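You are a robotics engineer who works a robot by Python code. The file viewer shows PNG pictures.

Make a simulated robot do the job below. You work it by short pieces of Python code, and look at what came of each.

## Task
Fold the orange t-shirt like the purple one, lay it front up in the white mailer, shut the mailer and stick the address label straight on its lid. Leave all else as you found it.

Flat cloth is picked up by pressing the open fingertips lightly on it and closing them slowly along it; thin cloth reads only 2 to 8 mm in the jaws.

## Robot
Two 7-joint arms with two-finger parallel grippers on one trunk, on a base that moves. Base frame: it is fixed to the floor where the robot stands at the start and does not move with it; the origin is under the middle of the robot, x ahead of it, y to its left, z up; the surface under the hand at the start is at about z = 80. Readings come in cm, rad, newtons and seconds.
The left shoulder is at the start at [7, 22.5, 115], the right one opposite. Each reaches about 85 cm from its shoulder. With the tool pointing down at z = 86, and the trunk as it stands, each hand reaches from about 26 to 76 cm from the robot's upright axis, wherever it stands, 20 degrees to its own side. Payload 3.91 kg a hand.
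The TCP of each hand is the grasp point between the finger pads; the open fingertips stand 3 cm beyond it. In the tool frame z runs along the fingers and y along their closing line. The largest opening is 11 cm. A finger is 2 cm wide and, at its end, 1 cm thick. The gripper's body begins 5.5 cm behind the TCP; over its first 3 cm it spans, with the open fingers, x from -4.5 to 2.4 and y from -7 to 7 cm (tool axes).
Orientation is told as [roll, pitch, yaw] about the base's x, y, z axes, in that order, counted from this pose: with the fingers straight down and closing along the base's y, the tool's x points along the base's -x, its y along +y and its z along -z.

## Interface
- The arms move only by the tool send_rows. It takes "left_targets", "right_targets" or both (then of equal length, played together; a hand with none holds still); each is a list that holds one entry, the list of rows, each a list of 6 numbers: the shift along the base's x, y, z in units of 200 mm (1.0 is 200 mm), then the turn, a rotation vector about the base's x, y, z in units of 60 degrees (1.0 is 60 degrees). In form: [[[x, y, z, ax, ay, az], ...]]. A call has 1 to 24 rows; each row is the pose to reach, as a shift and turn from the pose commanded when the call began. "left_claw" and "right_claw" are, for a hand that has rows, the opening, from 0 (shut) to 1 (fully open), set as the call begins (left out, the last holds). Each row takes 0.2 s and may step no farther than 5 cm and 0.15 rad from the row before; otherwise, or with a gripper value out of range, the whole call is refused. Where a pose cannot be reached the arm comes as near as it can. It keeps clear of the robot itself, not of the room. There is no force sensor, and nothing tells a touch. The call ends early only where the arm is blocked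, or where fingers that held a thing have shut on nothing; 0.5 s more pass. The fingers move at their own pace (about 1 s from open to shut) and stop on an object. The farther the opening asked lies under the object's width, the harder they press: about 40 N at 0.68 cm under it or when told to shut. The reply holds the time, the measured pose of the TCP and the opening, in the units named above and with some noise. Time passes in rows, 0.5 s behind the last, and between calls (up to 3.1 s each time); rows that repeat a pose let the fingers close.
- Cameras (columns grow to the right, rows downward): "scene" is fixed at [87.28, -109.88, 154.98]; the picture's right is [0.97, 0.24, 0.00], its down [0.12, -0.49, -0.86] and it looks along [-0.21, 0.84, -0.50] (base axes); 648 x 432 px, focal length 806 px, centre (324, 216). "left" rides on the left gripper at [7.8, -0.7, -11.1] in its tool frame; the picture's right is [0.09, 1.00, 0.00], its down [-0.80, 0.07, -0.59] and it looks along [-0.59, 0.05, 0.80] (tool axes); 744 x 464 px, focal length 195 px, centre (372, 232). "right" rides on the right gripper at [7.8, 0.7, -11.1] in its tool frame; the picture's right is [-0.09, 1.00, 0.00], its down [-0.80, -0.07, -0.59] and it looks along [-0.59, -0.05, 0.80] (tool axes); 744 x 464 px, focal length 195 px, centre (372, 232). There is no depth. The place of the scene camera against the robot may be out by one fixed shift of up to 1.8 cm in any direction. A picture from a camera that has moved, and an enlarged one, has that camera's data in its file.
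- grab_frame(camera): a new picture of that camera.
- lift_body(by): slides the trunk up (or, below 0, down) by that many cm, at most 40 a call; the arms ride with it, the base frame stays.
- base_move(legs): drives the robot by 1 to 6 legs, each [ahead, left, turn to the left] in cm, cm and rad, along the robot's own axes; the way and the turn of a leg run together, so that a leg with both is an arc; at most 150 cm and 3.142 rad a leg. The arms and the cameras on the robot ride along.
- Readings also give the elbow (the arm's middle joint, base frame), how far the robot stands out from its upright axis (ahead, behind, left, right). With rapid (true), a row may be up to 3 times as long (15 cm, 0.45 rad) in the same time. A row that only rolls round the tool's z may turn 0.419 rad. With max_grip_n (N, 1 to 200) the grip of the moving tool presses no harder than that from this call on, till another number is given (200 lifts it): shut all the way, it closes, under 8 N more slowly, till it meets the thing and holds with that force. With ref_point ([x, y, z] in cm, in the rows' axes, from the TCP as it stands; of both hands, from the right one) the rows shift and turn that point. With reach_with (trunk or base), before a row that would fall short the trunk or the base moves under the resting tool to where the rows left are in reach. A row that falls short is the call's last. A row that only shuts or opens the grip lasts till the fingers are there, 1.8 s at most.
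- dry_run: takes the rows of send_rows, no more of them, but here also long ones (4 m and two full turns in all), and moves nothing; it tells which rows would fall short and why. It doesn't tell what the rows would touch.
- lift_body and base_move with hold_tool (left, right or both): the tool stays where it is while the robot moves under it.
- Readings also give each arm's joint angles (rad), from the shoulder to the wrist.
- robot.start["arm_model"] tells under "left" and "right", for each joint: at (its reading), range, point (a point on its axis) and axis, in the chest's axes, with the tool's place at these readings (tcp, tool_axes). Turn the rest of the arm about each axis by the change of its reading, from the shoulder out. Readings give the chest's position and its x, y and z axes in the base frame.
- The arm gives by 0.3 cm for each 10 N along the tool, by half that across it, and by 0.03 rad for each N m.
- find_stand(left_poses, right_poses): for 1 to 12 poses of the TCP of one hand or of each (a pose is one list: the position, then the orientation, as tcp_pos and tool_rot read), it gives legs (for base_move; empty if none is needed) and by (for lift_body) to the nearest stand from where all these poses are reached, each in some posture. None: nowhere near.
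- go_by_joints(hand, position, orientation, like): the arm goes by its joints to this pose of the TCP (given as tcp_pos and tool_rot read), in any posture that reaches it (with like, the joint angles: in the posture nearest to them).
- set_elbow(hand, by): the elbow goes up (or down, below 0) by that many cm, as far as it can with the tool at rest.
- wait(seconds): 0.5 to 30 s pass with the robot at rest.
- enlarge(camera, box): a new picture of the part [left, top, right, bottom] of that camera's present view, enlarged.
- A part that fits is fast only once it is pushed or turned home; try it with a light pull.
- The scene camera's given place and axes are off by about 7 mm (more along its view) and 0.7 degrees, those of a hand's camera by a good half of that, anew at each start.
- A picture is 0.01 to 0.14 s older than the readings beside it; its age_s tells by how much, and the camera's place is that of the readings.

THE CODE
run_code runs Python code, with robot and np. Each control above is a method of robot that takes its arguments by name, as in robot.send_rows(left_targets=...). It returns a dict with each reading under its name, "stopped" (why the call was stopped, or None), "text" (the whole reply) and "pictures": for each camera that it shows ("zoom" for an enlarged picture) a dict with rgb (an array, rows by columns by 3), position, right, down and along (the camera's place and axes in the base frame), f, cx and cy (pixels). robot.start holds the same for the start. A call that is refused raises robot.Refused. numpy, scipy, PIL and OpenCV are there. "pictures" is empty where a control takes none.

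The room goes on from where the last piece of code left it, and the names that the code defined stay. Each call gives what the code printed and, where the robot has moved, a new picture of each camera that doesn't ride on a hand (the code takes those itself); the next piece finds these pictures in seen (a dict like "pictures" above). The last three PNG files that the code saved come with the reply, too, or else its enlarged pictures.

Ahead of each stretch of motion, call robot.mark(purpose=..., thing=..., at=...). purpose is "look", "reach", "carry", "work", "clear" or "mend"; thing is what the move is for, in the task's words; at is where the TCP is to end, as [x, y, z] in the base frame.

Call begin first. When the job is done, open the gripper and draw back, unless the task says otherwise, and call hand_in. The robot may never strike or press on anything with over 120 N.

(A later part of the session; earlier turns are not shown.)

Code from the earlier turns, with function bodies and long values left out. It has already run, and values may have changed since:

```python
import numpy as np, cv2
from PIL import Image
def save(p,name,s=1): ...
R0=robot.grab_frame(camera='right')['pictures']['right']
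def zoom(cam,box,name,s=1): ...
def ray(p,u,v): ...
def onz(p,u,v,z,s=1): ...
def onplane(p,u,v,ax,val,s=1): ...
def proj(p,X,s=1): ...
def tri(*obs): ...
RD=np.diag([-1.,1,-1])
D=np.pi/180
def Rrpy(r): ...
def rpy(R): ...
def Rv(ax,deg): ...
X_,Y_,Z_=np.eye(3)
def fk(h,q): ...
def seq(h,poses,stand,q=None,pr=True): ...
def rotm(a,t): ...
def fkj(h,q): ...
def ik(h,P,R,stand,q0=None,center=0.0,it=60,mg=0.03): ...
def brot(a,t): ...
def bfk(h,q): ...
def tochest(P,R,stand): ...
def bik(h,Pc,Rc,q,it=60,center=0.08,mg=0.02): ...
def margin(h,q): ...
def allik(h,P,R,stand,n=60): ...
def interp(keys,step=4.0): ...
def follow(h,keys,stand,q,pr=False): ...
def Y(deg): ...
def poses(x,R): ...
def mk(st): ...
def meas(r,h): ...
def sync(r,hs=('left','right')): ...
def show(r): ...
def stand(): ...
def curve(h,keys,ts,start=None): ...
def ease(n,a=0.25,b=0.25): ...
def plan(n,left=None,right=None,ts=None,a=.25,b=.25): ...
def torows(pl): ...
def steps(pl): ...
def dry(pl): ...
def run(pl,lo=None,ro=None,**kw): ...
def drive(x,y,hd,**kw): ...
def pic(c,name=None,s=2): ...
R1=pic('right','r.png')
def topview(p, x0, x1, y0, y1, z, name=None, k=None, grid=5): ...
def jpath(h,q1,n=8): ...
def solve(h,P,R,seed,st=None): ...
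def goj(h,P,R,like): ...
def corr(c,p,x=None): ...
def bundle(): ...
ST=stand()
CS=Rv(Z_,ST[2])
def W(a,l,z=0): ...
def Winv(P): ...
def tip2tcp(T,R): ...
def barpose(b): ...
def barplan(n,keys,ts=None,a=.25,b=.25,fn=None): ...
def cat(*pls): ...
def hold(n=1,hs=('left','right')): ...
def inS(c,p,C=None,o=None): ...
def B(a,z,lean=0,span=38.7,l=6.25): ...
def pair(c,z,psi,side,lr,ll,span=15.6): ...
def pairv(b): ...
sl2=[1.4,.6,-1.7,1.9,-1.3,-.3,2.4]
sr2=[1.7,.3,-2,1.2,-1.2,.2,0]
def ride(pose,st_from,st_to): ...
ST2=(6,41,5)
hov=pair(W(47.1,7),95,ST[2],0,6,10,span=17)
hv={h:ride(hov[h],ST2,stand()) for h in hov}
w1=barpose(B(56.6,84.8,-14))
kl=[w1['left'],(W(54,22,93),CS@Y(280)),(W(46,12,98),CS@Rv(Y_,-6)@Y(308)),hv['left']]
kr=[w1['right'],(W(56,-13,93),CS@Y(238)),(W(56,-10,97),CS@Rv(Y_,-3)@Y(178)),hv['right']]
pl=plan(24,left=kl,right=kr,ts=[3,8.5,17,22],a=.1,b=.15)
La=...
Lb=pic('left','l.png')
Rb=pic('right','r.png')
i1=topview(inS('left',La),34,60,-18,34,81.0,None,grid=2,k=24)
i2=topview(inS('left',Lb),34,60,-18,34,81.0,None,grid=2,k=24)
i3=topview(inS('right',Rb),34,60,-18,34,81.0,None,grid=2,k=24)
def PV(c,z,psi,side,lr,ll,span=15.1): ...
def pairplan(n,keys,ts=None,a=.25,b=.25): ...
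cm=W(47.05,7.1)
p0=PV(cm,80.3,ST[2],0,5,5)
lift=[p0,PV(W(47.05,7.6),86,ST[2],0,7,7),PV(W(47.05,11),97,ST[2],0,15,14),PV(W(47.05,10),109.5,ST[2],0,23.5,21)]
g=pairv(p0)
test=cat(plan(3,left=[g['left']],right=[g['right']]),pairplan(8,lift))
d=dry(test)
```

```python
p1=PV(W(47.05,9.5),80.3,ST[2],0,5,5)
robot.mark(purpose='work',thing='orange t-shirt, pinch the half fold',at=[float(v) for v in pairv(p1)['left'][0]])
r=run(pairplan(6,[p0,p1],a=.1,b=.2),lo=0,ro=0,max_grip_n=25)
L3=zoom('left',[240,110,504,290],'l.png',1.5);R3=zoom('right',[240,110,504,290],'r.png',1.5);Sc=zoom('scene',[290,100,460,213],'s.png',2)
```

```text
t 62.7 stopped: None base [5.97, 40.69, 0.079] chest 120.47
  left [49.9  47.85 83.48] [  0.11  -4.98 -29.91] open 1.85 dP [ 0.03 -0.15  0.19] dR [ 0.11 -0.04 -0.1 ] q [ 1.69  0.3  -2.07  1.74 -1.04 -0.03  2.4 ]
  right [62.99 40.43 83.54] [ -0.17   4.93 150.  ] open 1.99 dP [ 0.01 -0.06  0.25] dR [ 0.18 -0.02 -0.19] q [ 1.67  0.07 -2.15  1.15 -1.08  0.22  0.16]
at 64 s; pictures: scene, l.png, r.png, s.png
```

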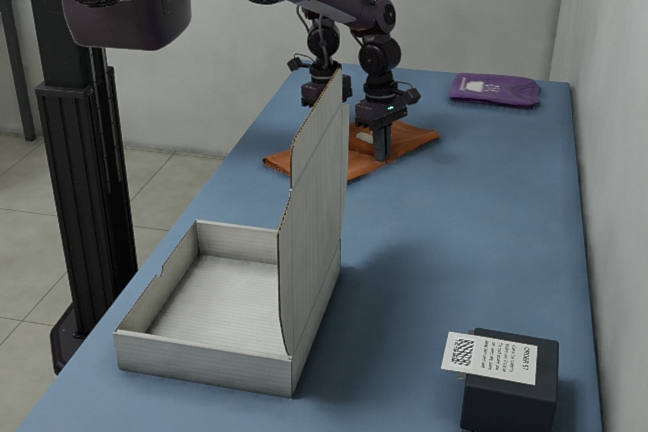

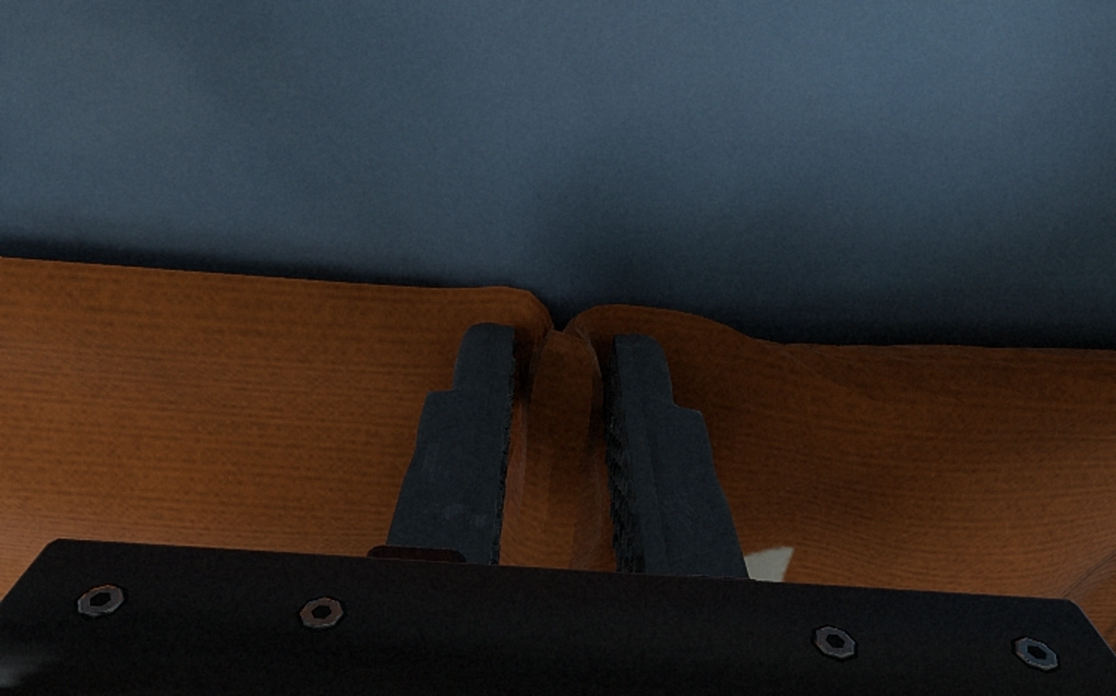

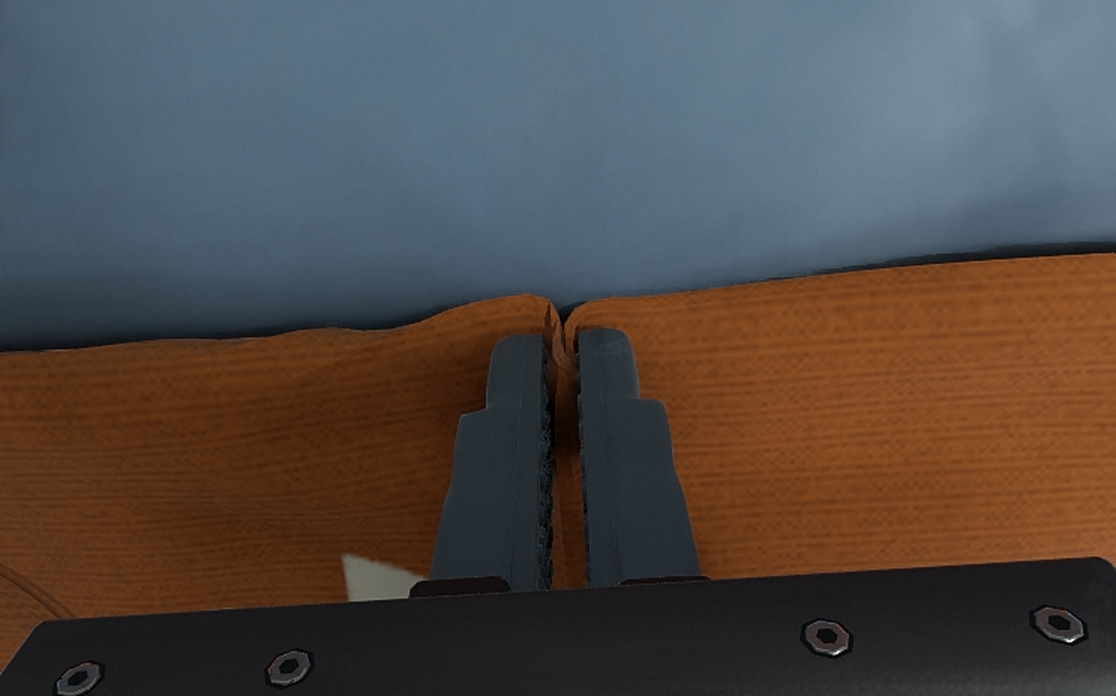

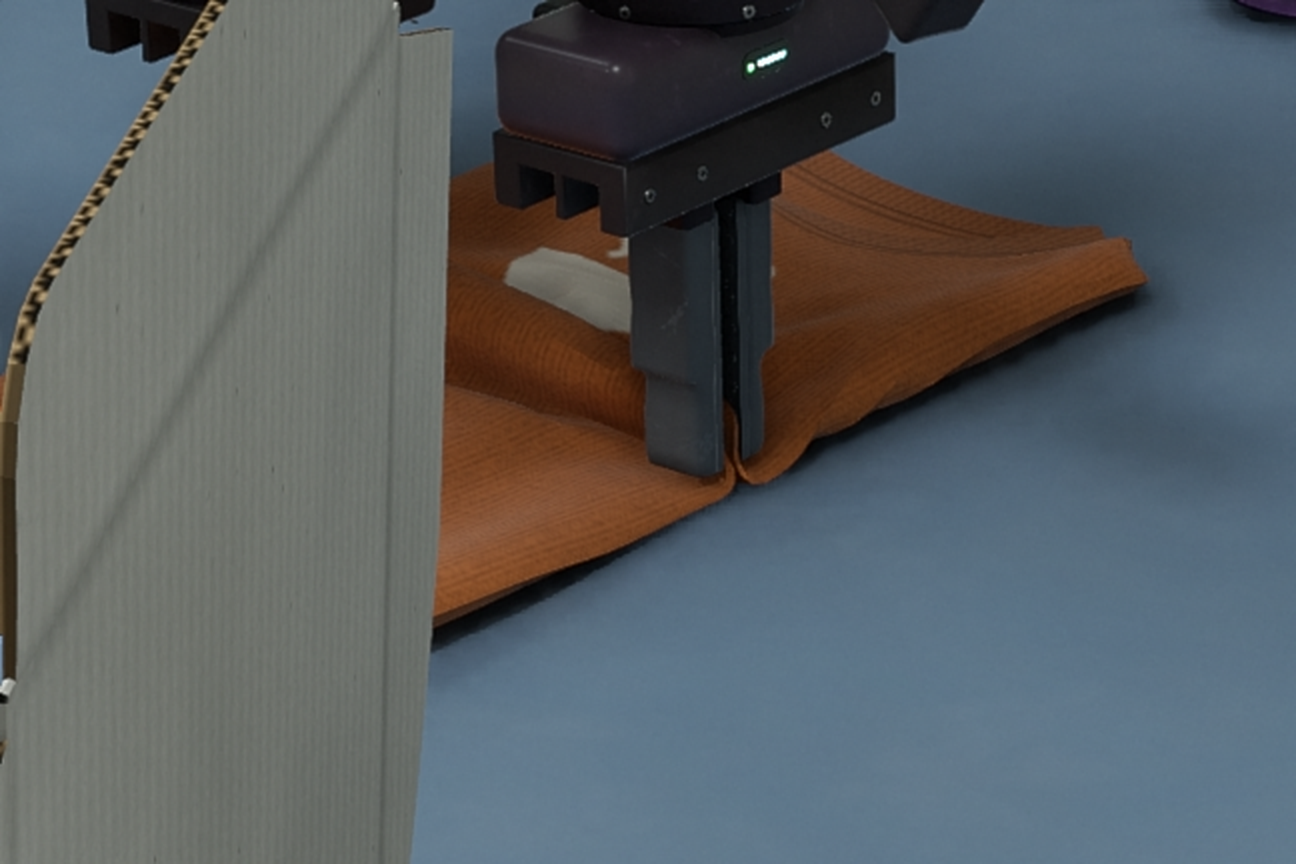

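```python
print('leg',onz(corr('right',R1),625,338,0,2),onz(corr('right',R1),631,346,0,2),onz(corr('right',R1),572,378,0,2))
print('base outline',[(Rv(Z_,29.8)@(onz(corr('right',R1),u,v,12,2)-np.array([11.1,59.25,0])))[:2] for u,v in((783,0),(803,62),(872,111),(945,103))])
print('other table',onz(corr('right',R0),383,190,80,2))
dr=[pair((x,y),z,1,s,23.5,21,15.1) for x,y,z,s in((48.5,2,109.5,0),(51.5,-5.5,108,0),(51.8,-6.3,101.5,0),(51.9,-16,91.5,6),(52,-26.3,81.8,12),(52,-27,90,5))]
for st in [(3,-39,35,120.5),(3,-36,32,120.5),(3,-42,38,120.5),(1,-38,33,120.5),(4,-40,36,120.5),(3,-38,31,120.5)]:
    print(st,follow('left',[p['left'] for p in dr],st,sl2)[:2],follow('right',[p['right'] for p in dr],st,sr2)[:2])
ST3=(3,-39,35)
top=ride((np.array([48.5,2,109.5]),RD),ST3,stand())[0];psi_top=1-ST3[2]+stand()[2];print(top,Winv(top),psi_top)
lift=[p1,PV(W(47.05,10.8),85,ST[2],0,7,7),PV(W(47.8,16.5),94,ST[2],0,14,13),PV(Winv(top)[:2] if 0 else top*0.7+W(48,20)*0.3,102,psi_top,0,20,18),PV(top,109.5,psi_top,0,23.5,21)]
pl=pairplan(22,lift,a=.2,b=.3);d=dry(pl)
```

```text
leg [ 35.85 -40.39   0.  ] [ 38.71 -40.64   0.  ] [ 35.47 -63.96   0.  ]
base outline [array([  8.91, -25.22]), array([ 17.27, -21.52]), array([25.62, -7.28]), array([25.61,  7.49])]
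other table [ 32.98 -60.11  80.  ]
(3, -39, 35, 120.5) (0.0, 0.13) (0.59, 0.02)
(3, -36, 32, 120.5) (0.0, 0.1) (0.0, 0.03)
(3, -42, 38, 120.5) (0.0, 0.17) (1.25, 0.02)
(1, -38, 33, 120.5) (0.0, 0.12) (0.93, 0.02)
(4, -40, 36, 120.5) (0.0, 0.16) (0.72, 0.02)
(3, -38, 31, 120.5) (0.0, 0.16) (1.33, 0.02)
[ 65.98  52.95 109.5 ] [ 50.75  21.8  109.5 ] -29.4736334184665
 step right 1.88 0.022
 step left 1.87 0.019
left hand would fall short: row 16, 17, 18, 19, 20, 21 (row 16: the arm would meet the other arm; short by 1.5 cm and 0.017 rad; another posture of the arm reaches the last pose; with reach_with the robot looks for a place from which the rows are in reach)
right hand would fall short: row 14, 15, 16, 17, 18, 19, 20, 21, 22 (row 14: the arm would meet the robot's body; short by 1.8 cm and 0.017 rad; another posture of the arm reaches the last pose; with reach_with the robot looks for a place from which the rows are in reach)
at 64 s; pictures: scene
```

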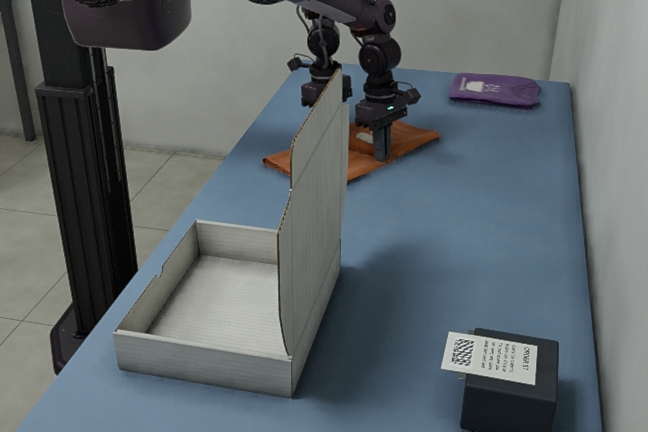

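```python
def ridepl(pl,a,b): return {h:[ride(p,a,b) for p in pl[h]] for h in pl}
def tryst(S3,arr=(49.5,-2),lr=23.5,ll=21,side0=0):
    top=ride((np.array([*arr,109.5]),RD),S3,stand())[0];pt=1-S3[2]+stand()[2]
    lift=[p1,PV(W(47.05,10.5),85,ST[2],0,7,7),PV(top*.6+W(47,13)*.4,96,(pt+ST[2])/2,side0/2,15,14),PV(top,109.5,pt,side0,lr,ll)]
    drp=[PV(arr,109.5,1,side0,lr,ll),PV((51.6,-5.8),107,1,side0,lr,ll),PV((51.8,-6.5),101.5,1,side0,lr,ll),PV((51.9,-16),91.5,1,6,lr,ll),PV((52,-26.3),81.8,1,10,lr,ll),PV((52,-26.8),89,1,5,lr,ll)]
    pl=cat(pairplan(8,lift,a=0,b=0),ridepl(pairplan(14,drp,a=0,b=0),S3,stand()))
    print(S3,arr,Winv(top)[:2],robot.dry_run(**torows(pl))['text'][:420])
for S3 in [(3,-36,32),(3,-33,32),(3,-30,30),(3,-38,38),(3,-42,42),(0,-36,34),(3,-35,36)]: tryst(S3)
```

```text
(3, -36, 32) (49.5, -2) [49.86 17.2 ] every row is in reach
(3, -33, 32) (49.5, -2) [49.98 14.2 ] every row is in reach
(3, -30, 30) (49.5, -2) [49.03 12.77] left hand would fall short: row 19, 20 (row 19: the arm would meet the robot's body; short by 1.5 cm and 0.0 rad; the last pose is in reach with the trunk moved by 5.0 cm; with reach_with the robot looks for a place from which the rows are in reach)
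(3, -38, 38) (49.5, -2) [53.48 14.29] left hand would fall short: row 8 (row 8: the arm would meet the other arm; short by 0.5 cm and 0.0 rad; another posture of the arm reaches the last pose; with reach_with the robot looks for a place from which the rows are in reach)
(3, -42, 42) (49.5, -2) [56.2  14.77] left hand would fall short: row 8 (row 8: the arm would meet the other arm; short by 2.1 cm and 0.017 rad; another posture of the arm reaches the last pose; with reach_with the robot looks for a place from which the rows are in reach)
(0, -36, 34) (49.5, -2) [54.08 15.62] every row is in reach
(3, -35, 36) (49.5, -2) [52.22 12.97] every row is in reach
at 64 s; pictures: scene
```

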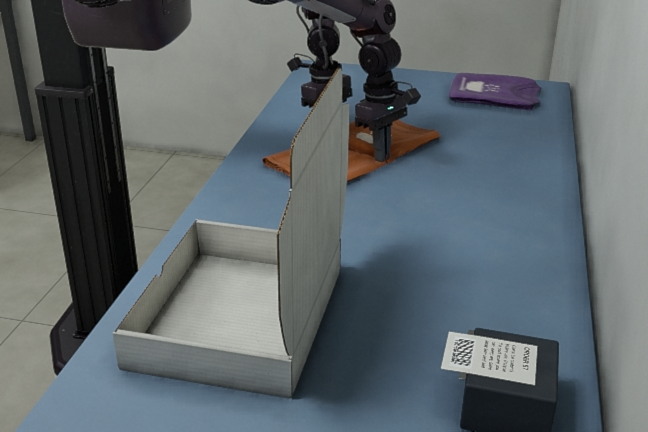

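```python
ST3=(3,-34.5,33)
top=ride((np.array([49.5,-2,109.5]),RD),ST3,stand())[0];pt=1-ST3[2]+stand()[2];print(Winv(top),pt)
lift=[p1,PV(W(47.05,10.8),85,ST[2],0,7,7),PV(top*.6+W(47,15)*.4,96,(pt+ST[2])/2,0,15,14),PV(top,109.5,pt,0,23.5,21)]
pl=pairplan(22,lift,a=.2,b=.3);d=dry(pl)
if 'every row' in d['text']:
    robot.mark(purpose='work',thing='orange t-shirt, half fold',at=[float(v) for v in pl['left'][-1][0]])
    r=run(pl)
    Ld=pic('left','l.png');Rd=pic('right','r.png');Sd=zoom('scene',[290,10,480,170],'s.png',2)
```

```text
[ 50.51  14.91 109.5 ] -27.4736334184665
 step right 1.72 0.022
 step left 1.7 0.019
every row is in reach
t 69.5 stopped: None base [5.97, 40.69, 0.079] chest 120.46
  left [ 54.64  50.99 112.29] [  0.23 -20.68 -27.79] open 0.7 dP [-0.05 -0.08 -0.01] dR [ 0.34  0.18 -0.23] q [ 2.38  0.54 -1.99  1.92 -1.09  0.38  2.45]
  right [ 67.89  44.12 112.19] [  0.    23.38 152.41] open 0.59 dP [-0.09 -0.04 -0.06] dR [ 0.06  0.11 -0.12] q [ 2.23 -0.17 -2.21  1.02 -1.33  0.52  0.07]
at 70 s; pictures: scene, l.png, r.png, s.png
```

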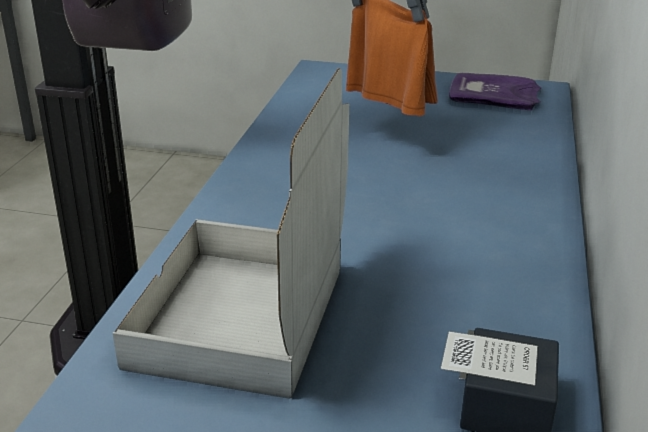

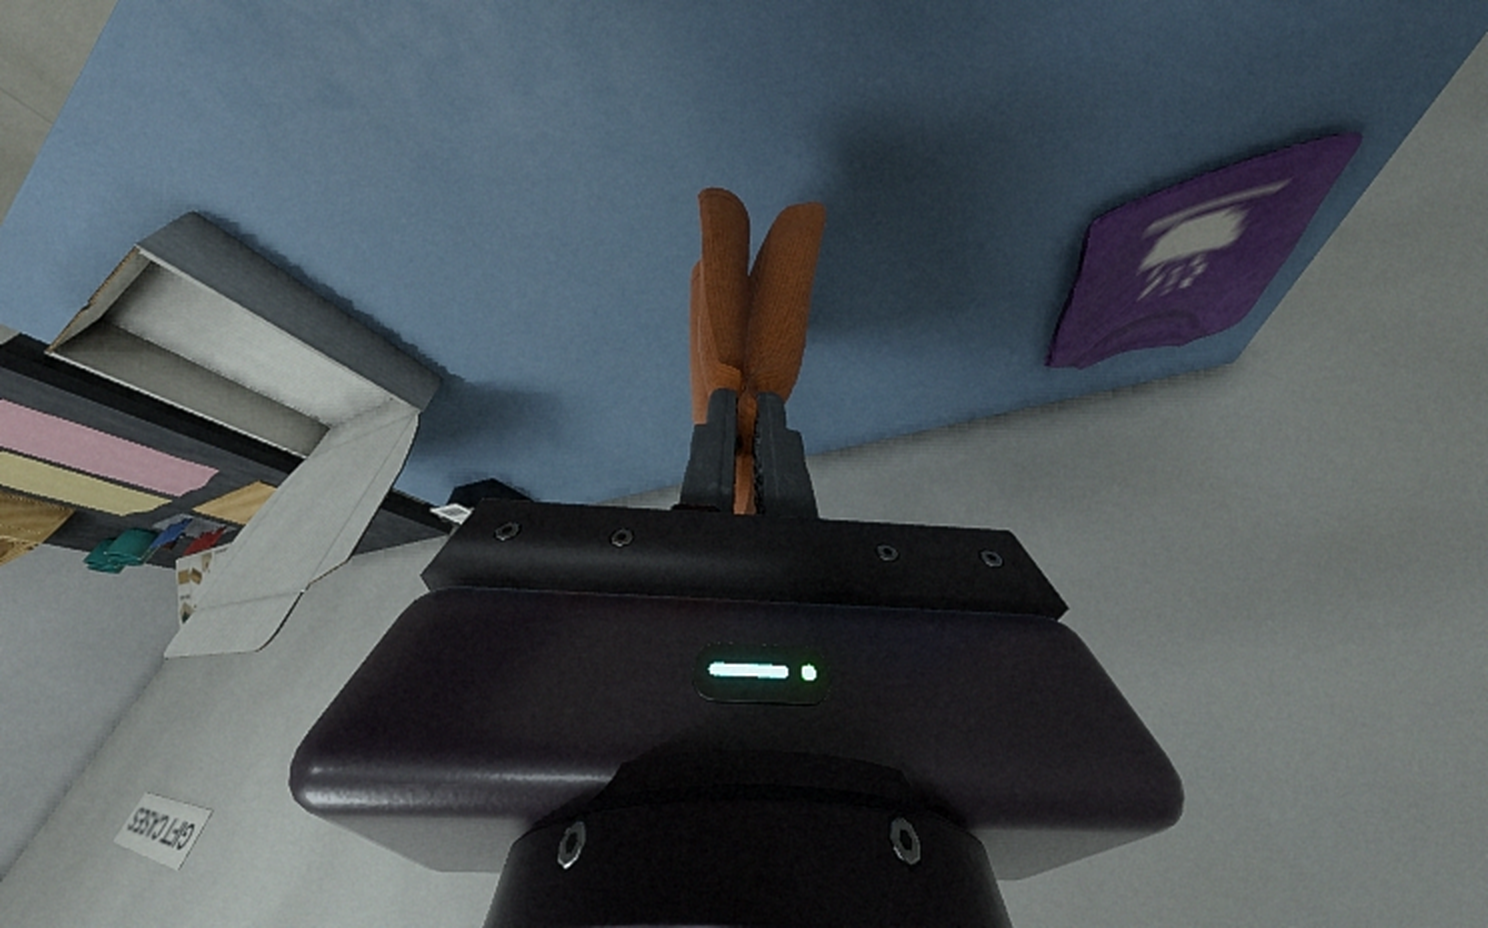

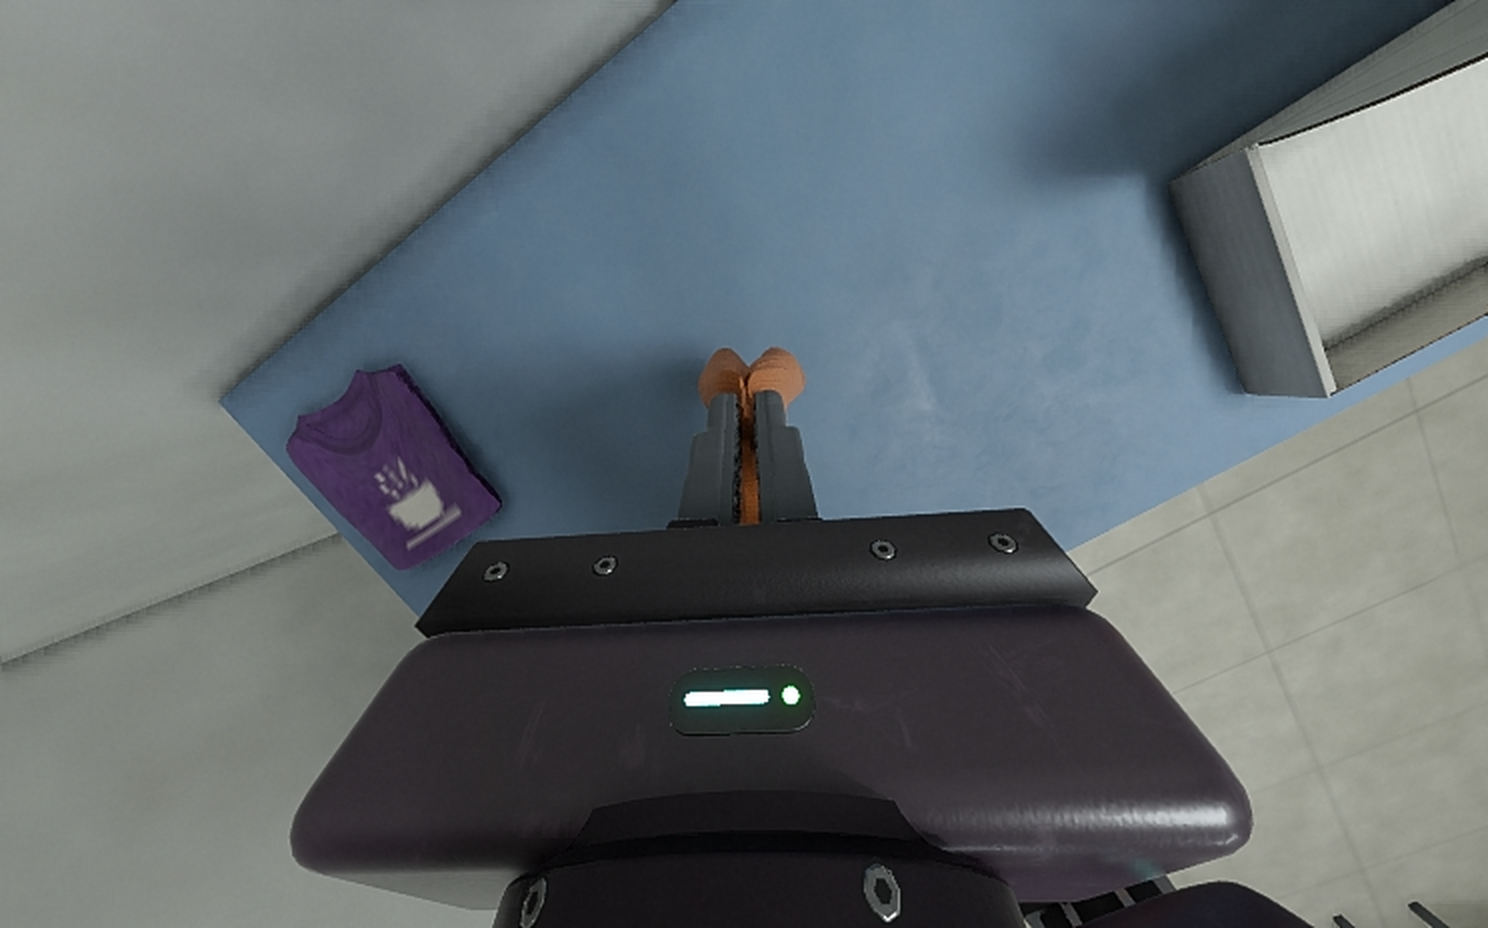

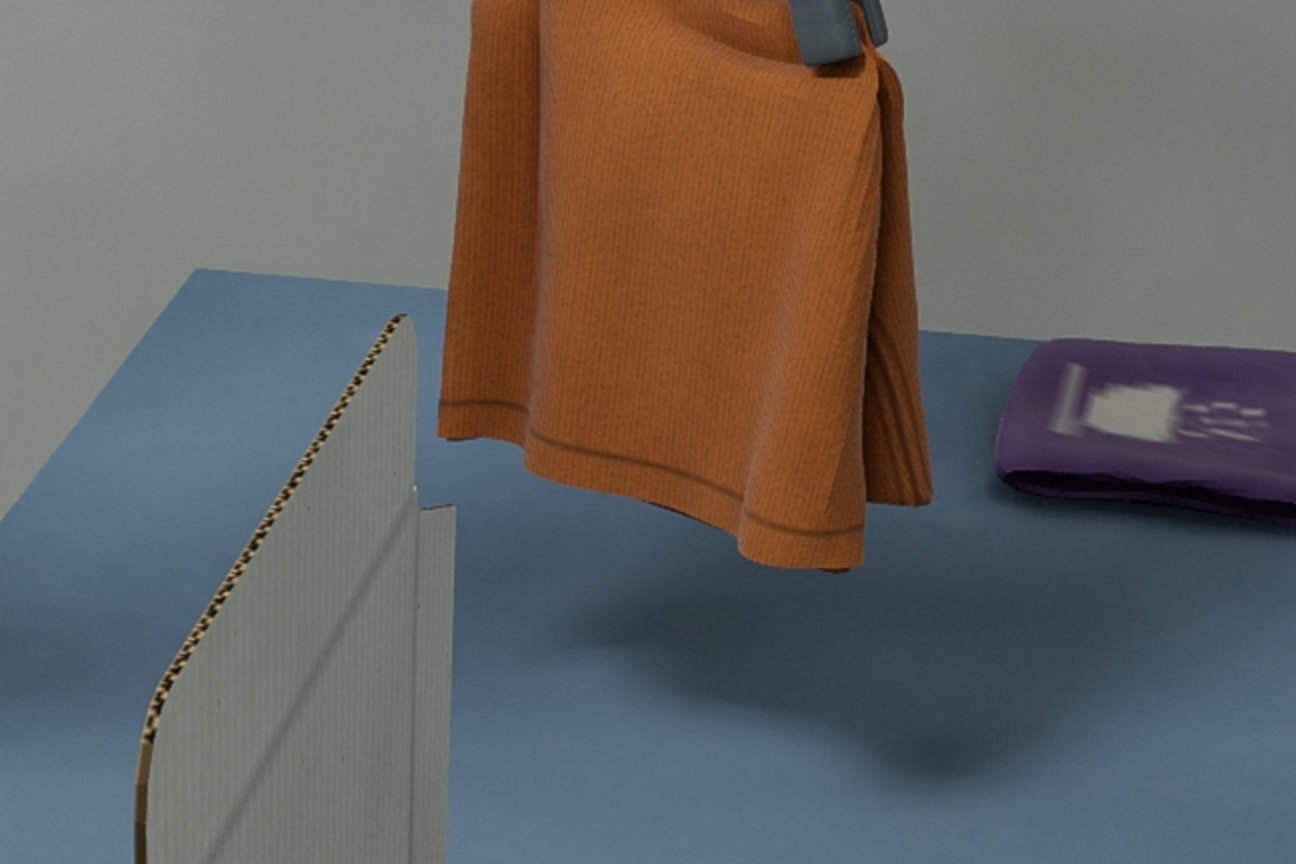

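```python
print('ends',[Winv(onz(corr('left',Ld),u,v,90,2)) for u,v in((700,192),(745,205),(780,212),(825,206))], Winv(top))
robot.mark(purpose='carry',thing='orange t-shirt, to the white mailer',at=[44,-27,85])
st_before=stand();pv_before=lift[-1]
r=drive(*ST3)
Le=pic('left','l.png');Re=pic('right','r.png');Se=zoom('scene',[90,40,420,410],'s.png',2)
```

```text
ends [array([43.3 , 10.78, 90.  ]), array([43.73, 13.95, 90.  ]), array([43.87, 16.48, 90.  ]), array([43.1 , 19.53, 90.  ])] [ 50.51  14.91 109.5 ]
t 75.6 stopped: None base [2.39, -36.03, 0.565] chest 120.47
  left [ 40.65  -3.77 112.31] [ -0.29 -20.91   0.92] open 0.66 dP [0. 0. 0.] dR [0. 0. 0.] q [ 2.38  0.54 -1.99  1.92 -1.09  0.38  2.46]
  right [ 55.6   -3.59 112.26] [   0.     23.72 -179.11] open 0.59 dP [0. 0. 0.] dR [0. 0. 0.] q [ 2.19 -0.15 -2.13  1.   -1.4   0.44  0.02]
at 78 s; pictures: scene, l.png, r.png, s.png
```

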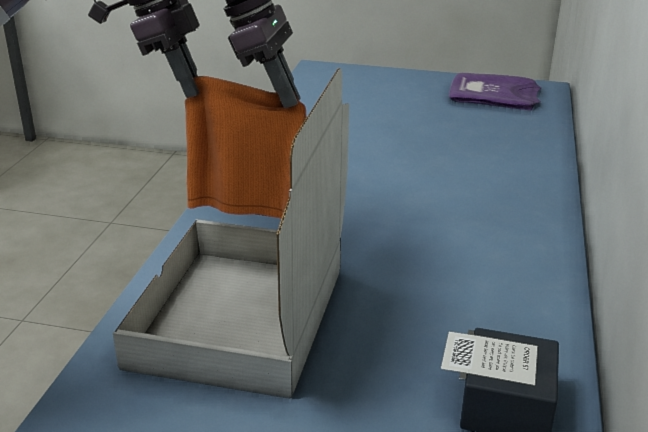

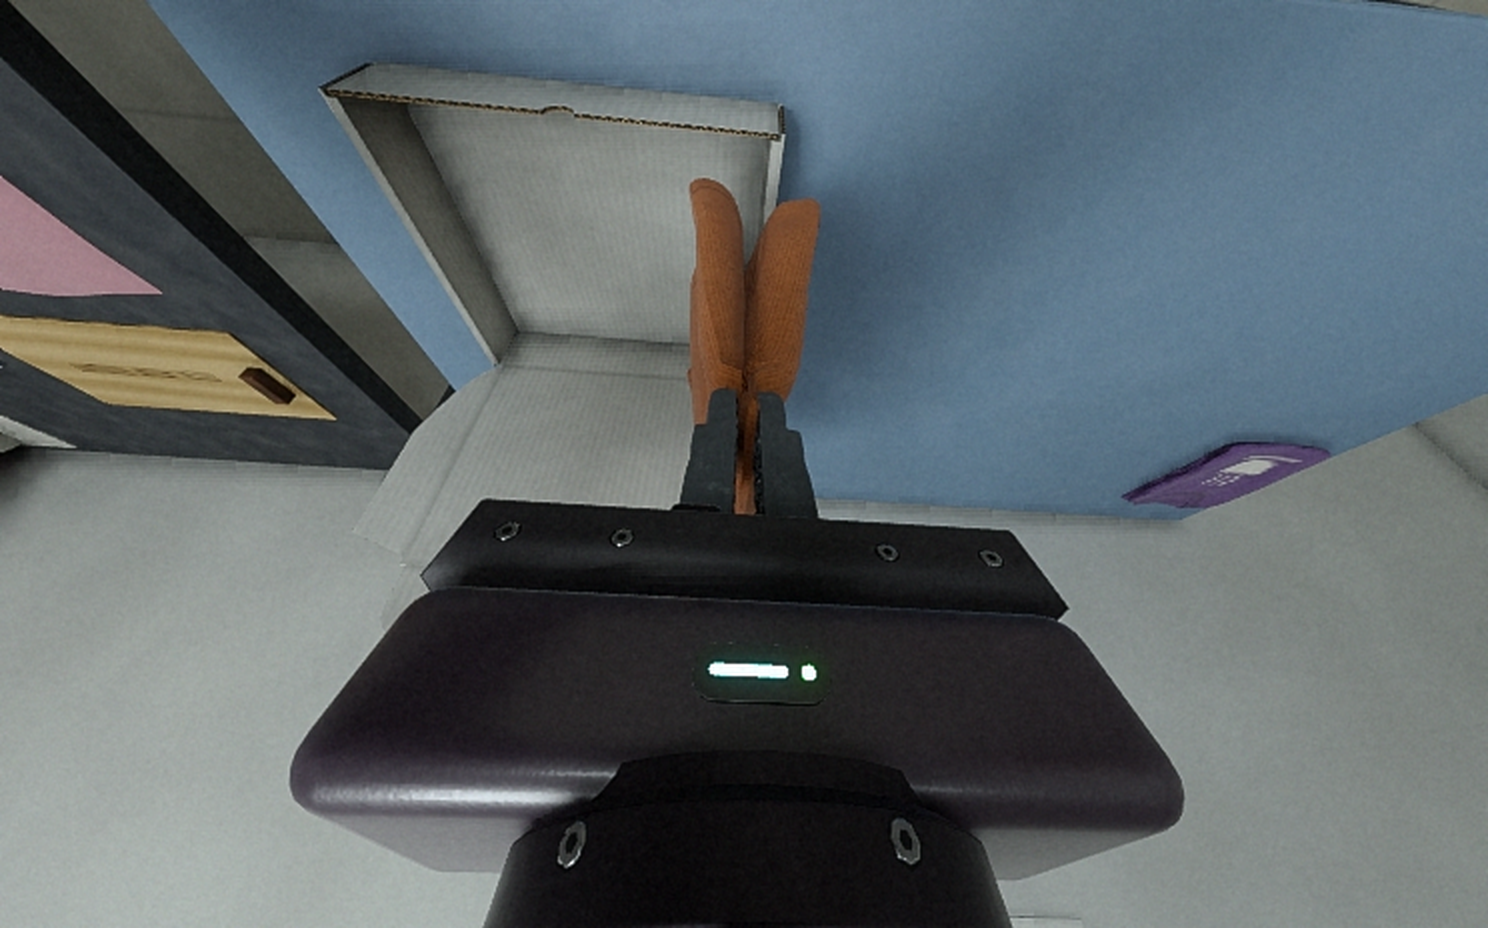

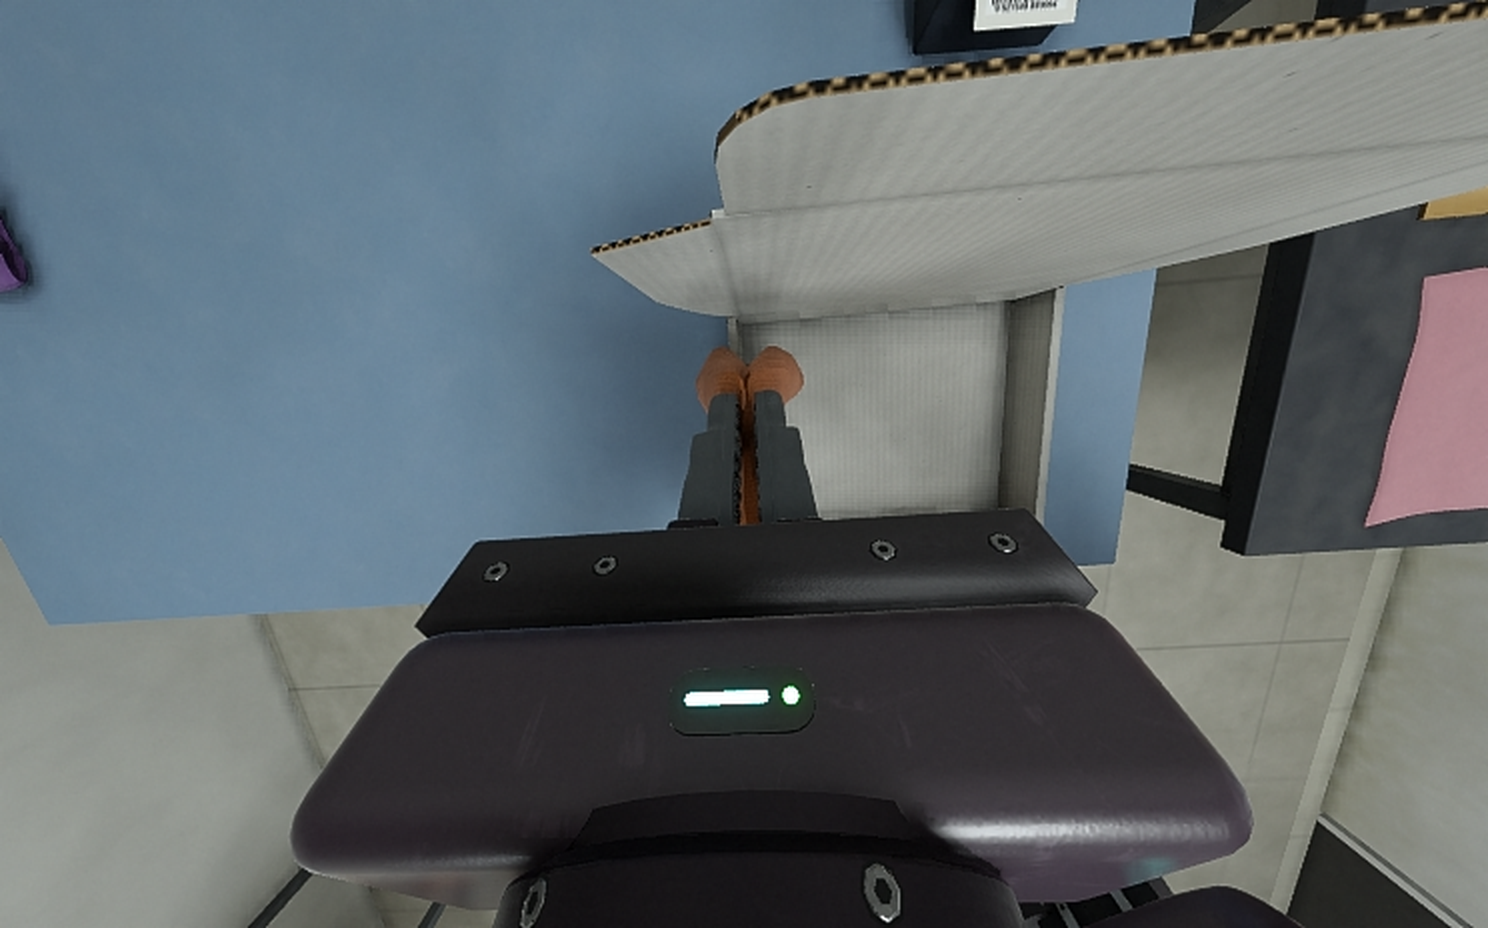

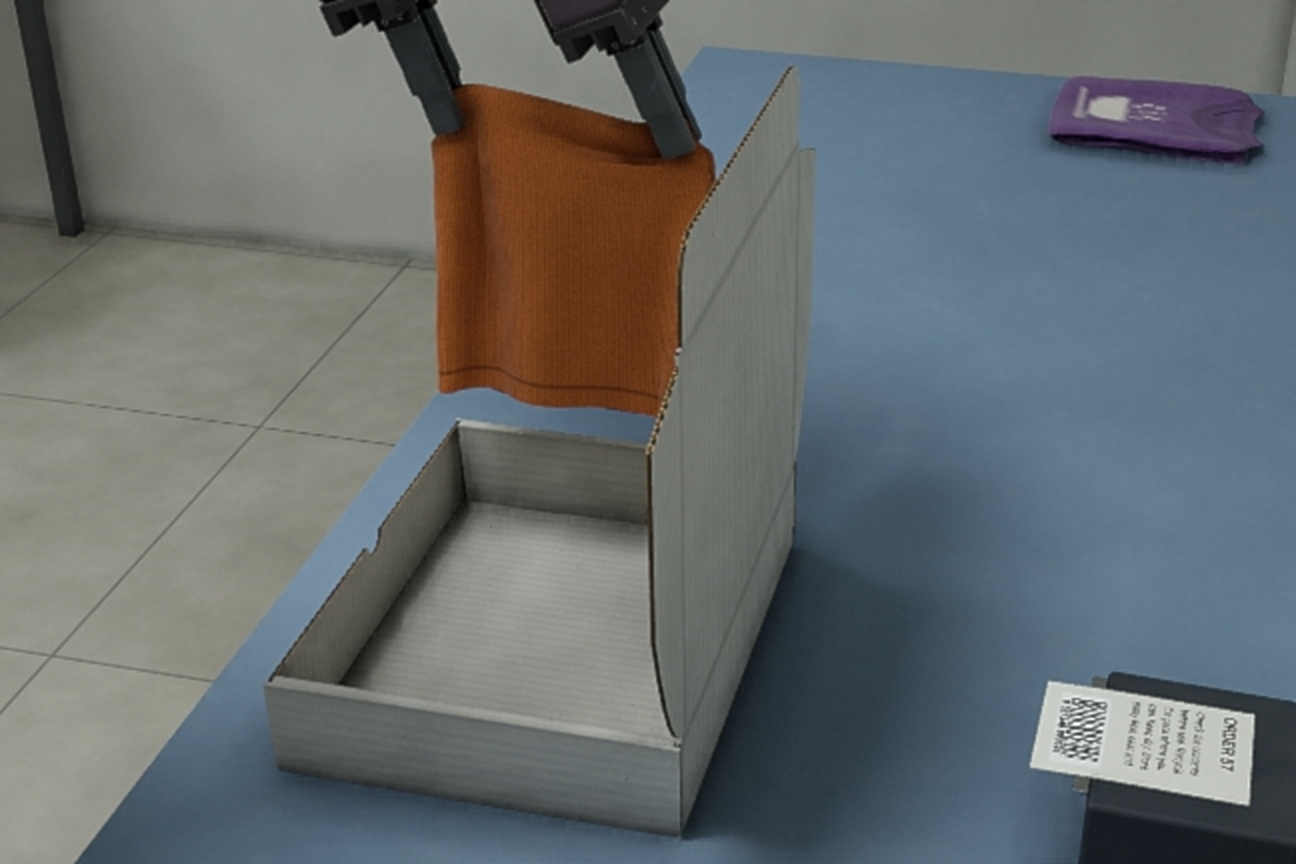

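```python
Ze1=zoom('left',[140,15,420,200],'a.png',2)
Ze2=zoom('right',[280,20,560,195],'b.png',2)
Ze3=zoom('left',[150,150,330,330],'c.png',2)
```

```text
at 78 s; pictures: a.png, b.png, c.png
```

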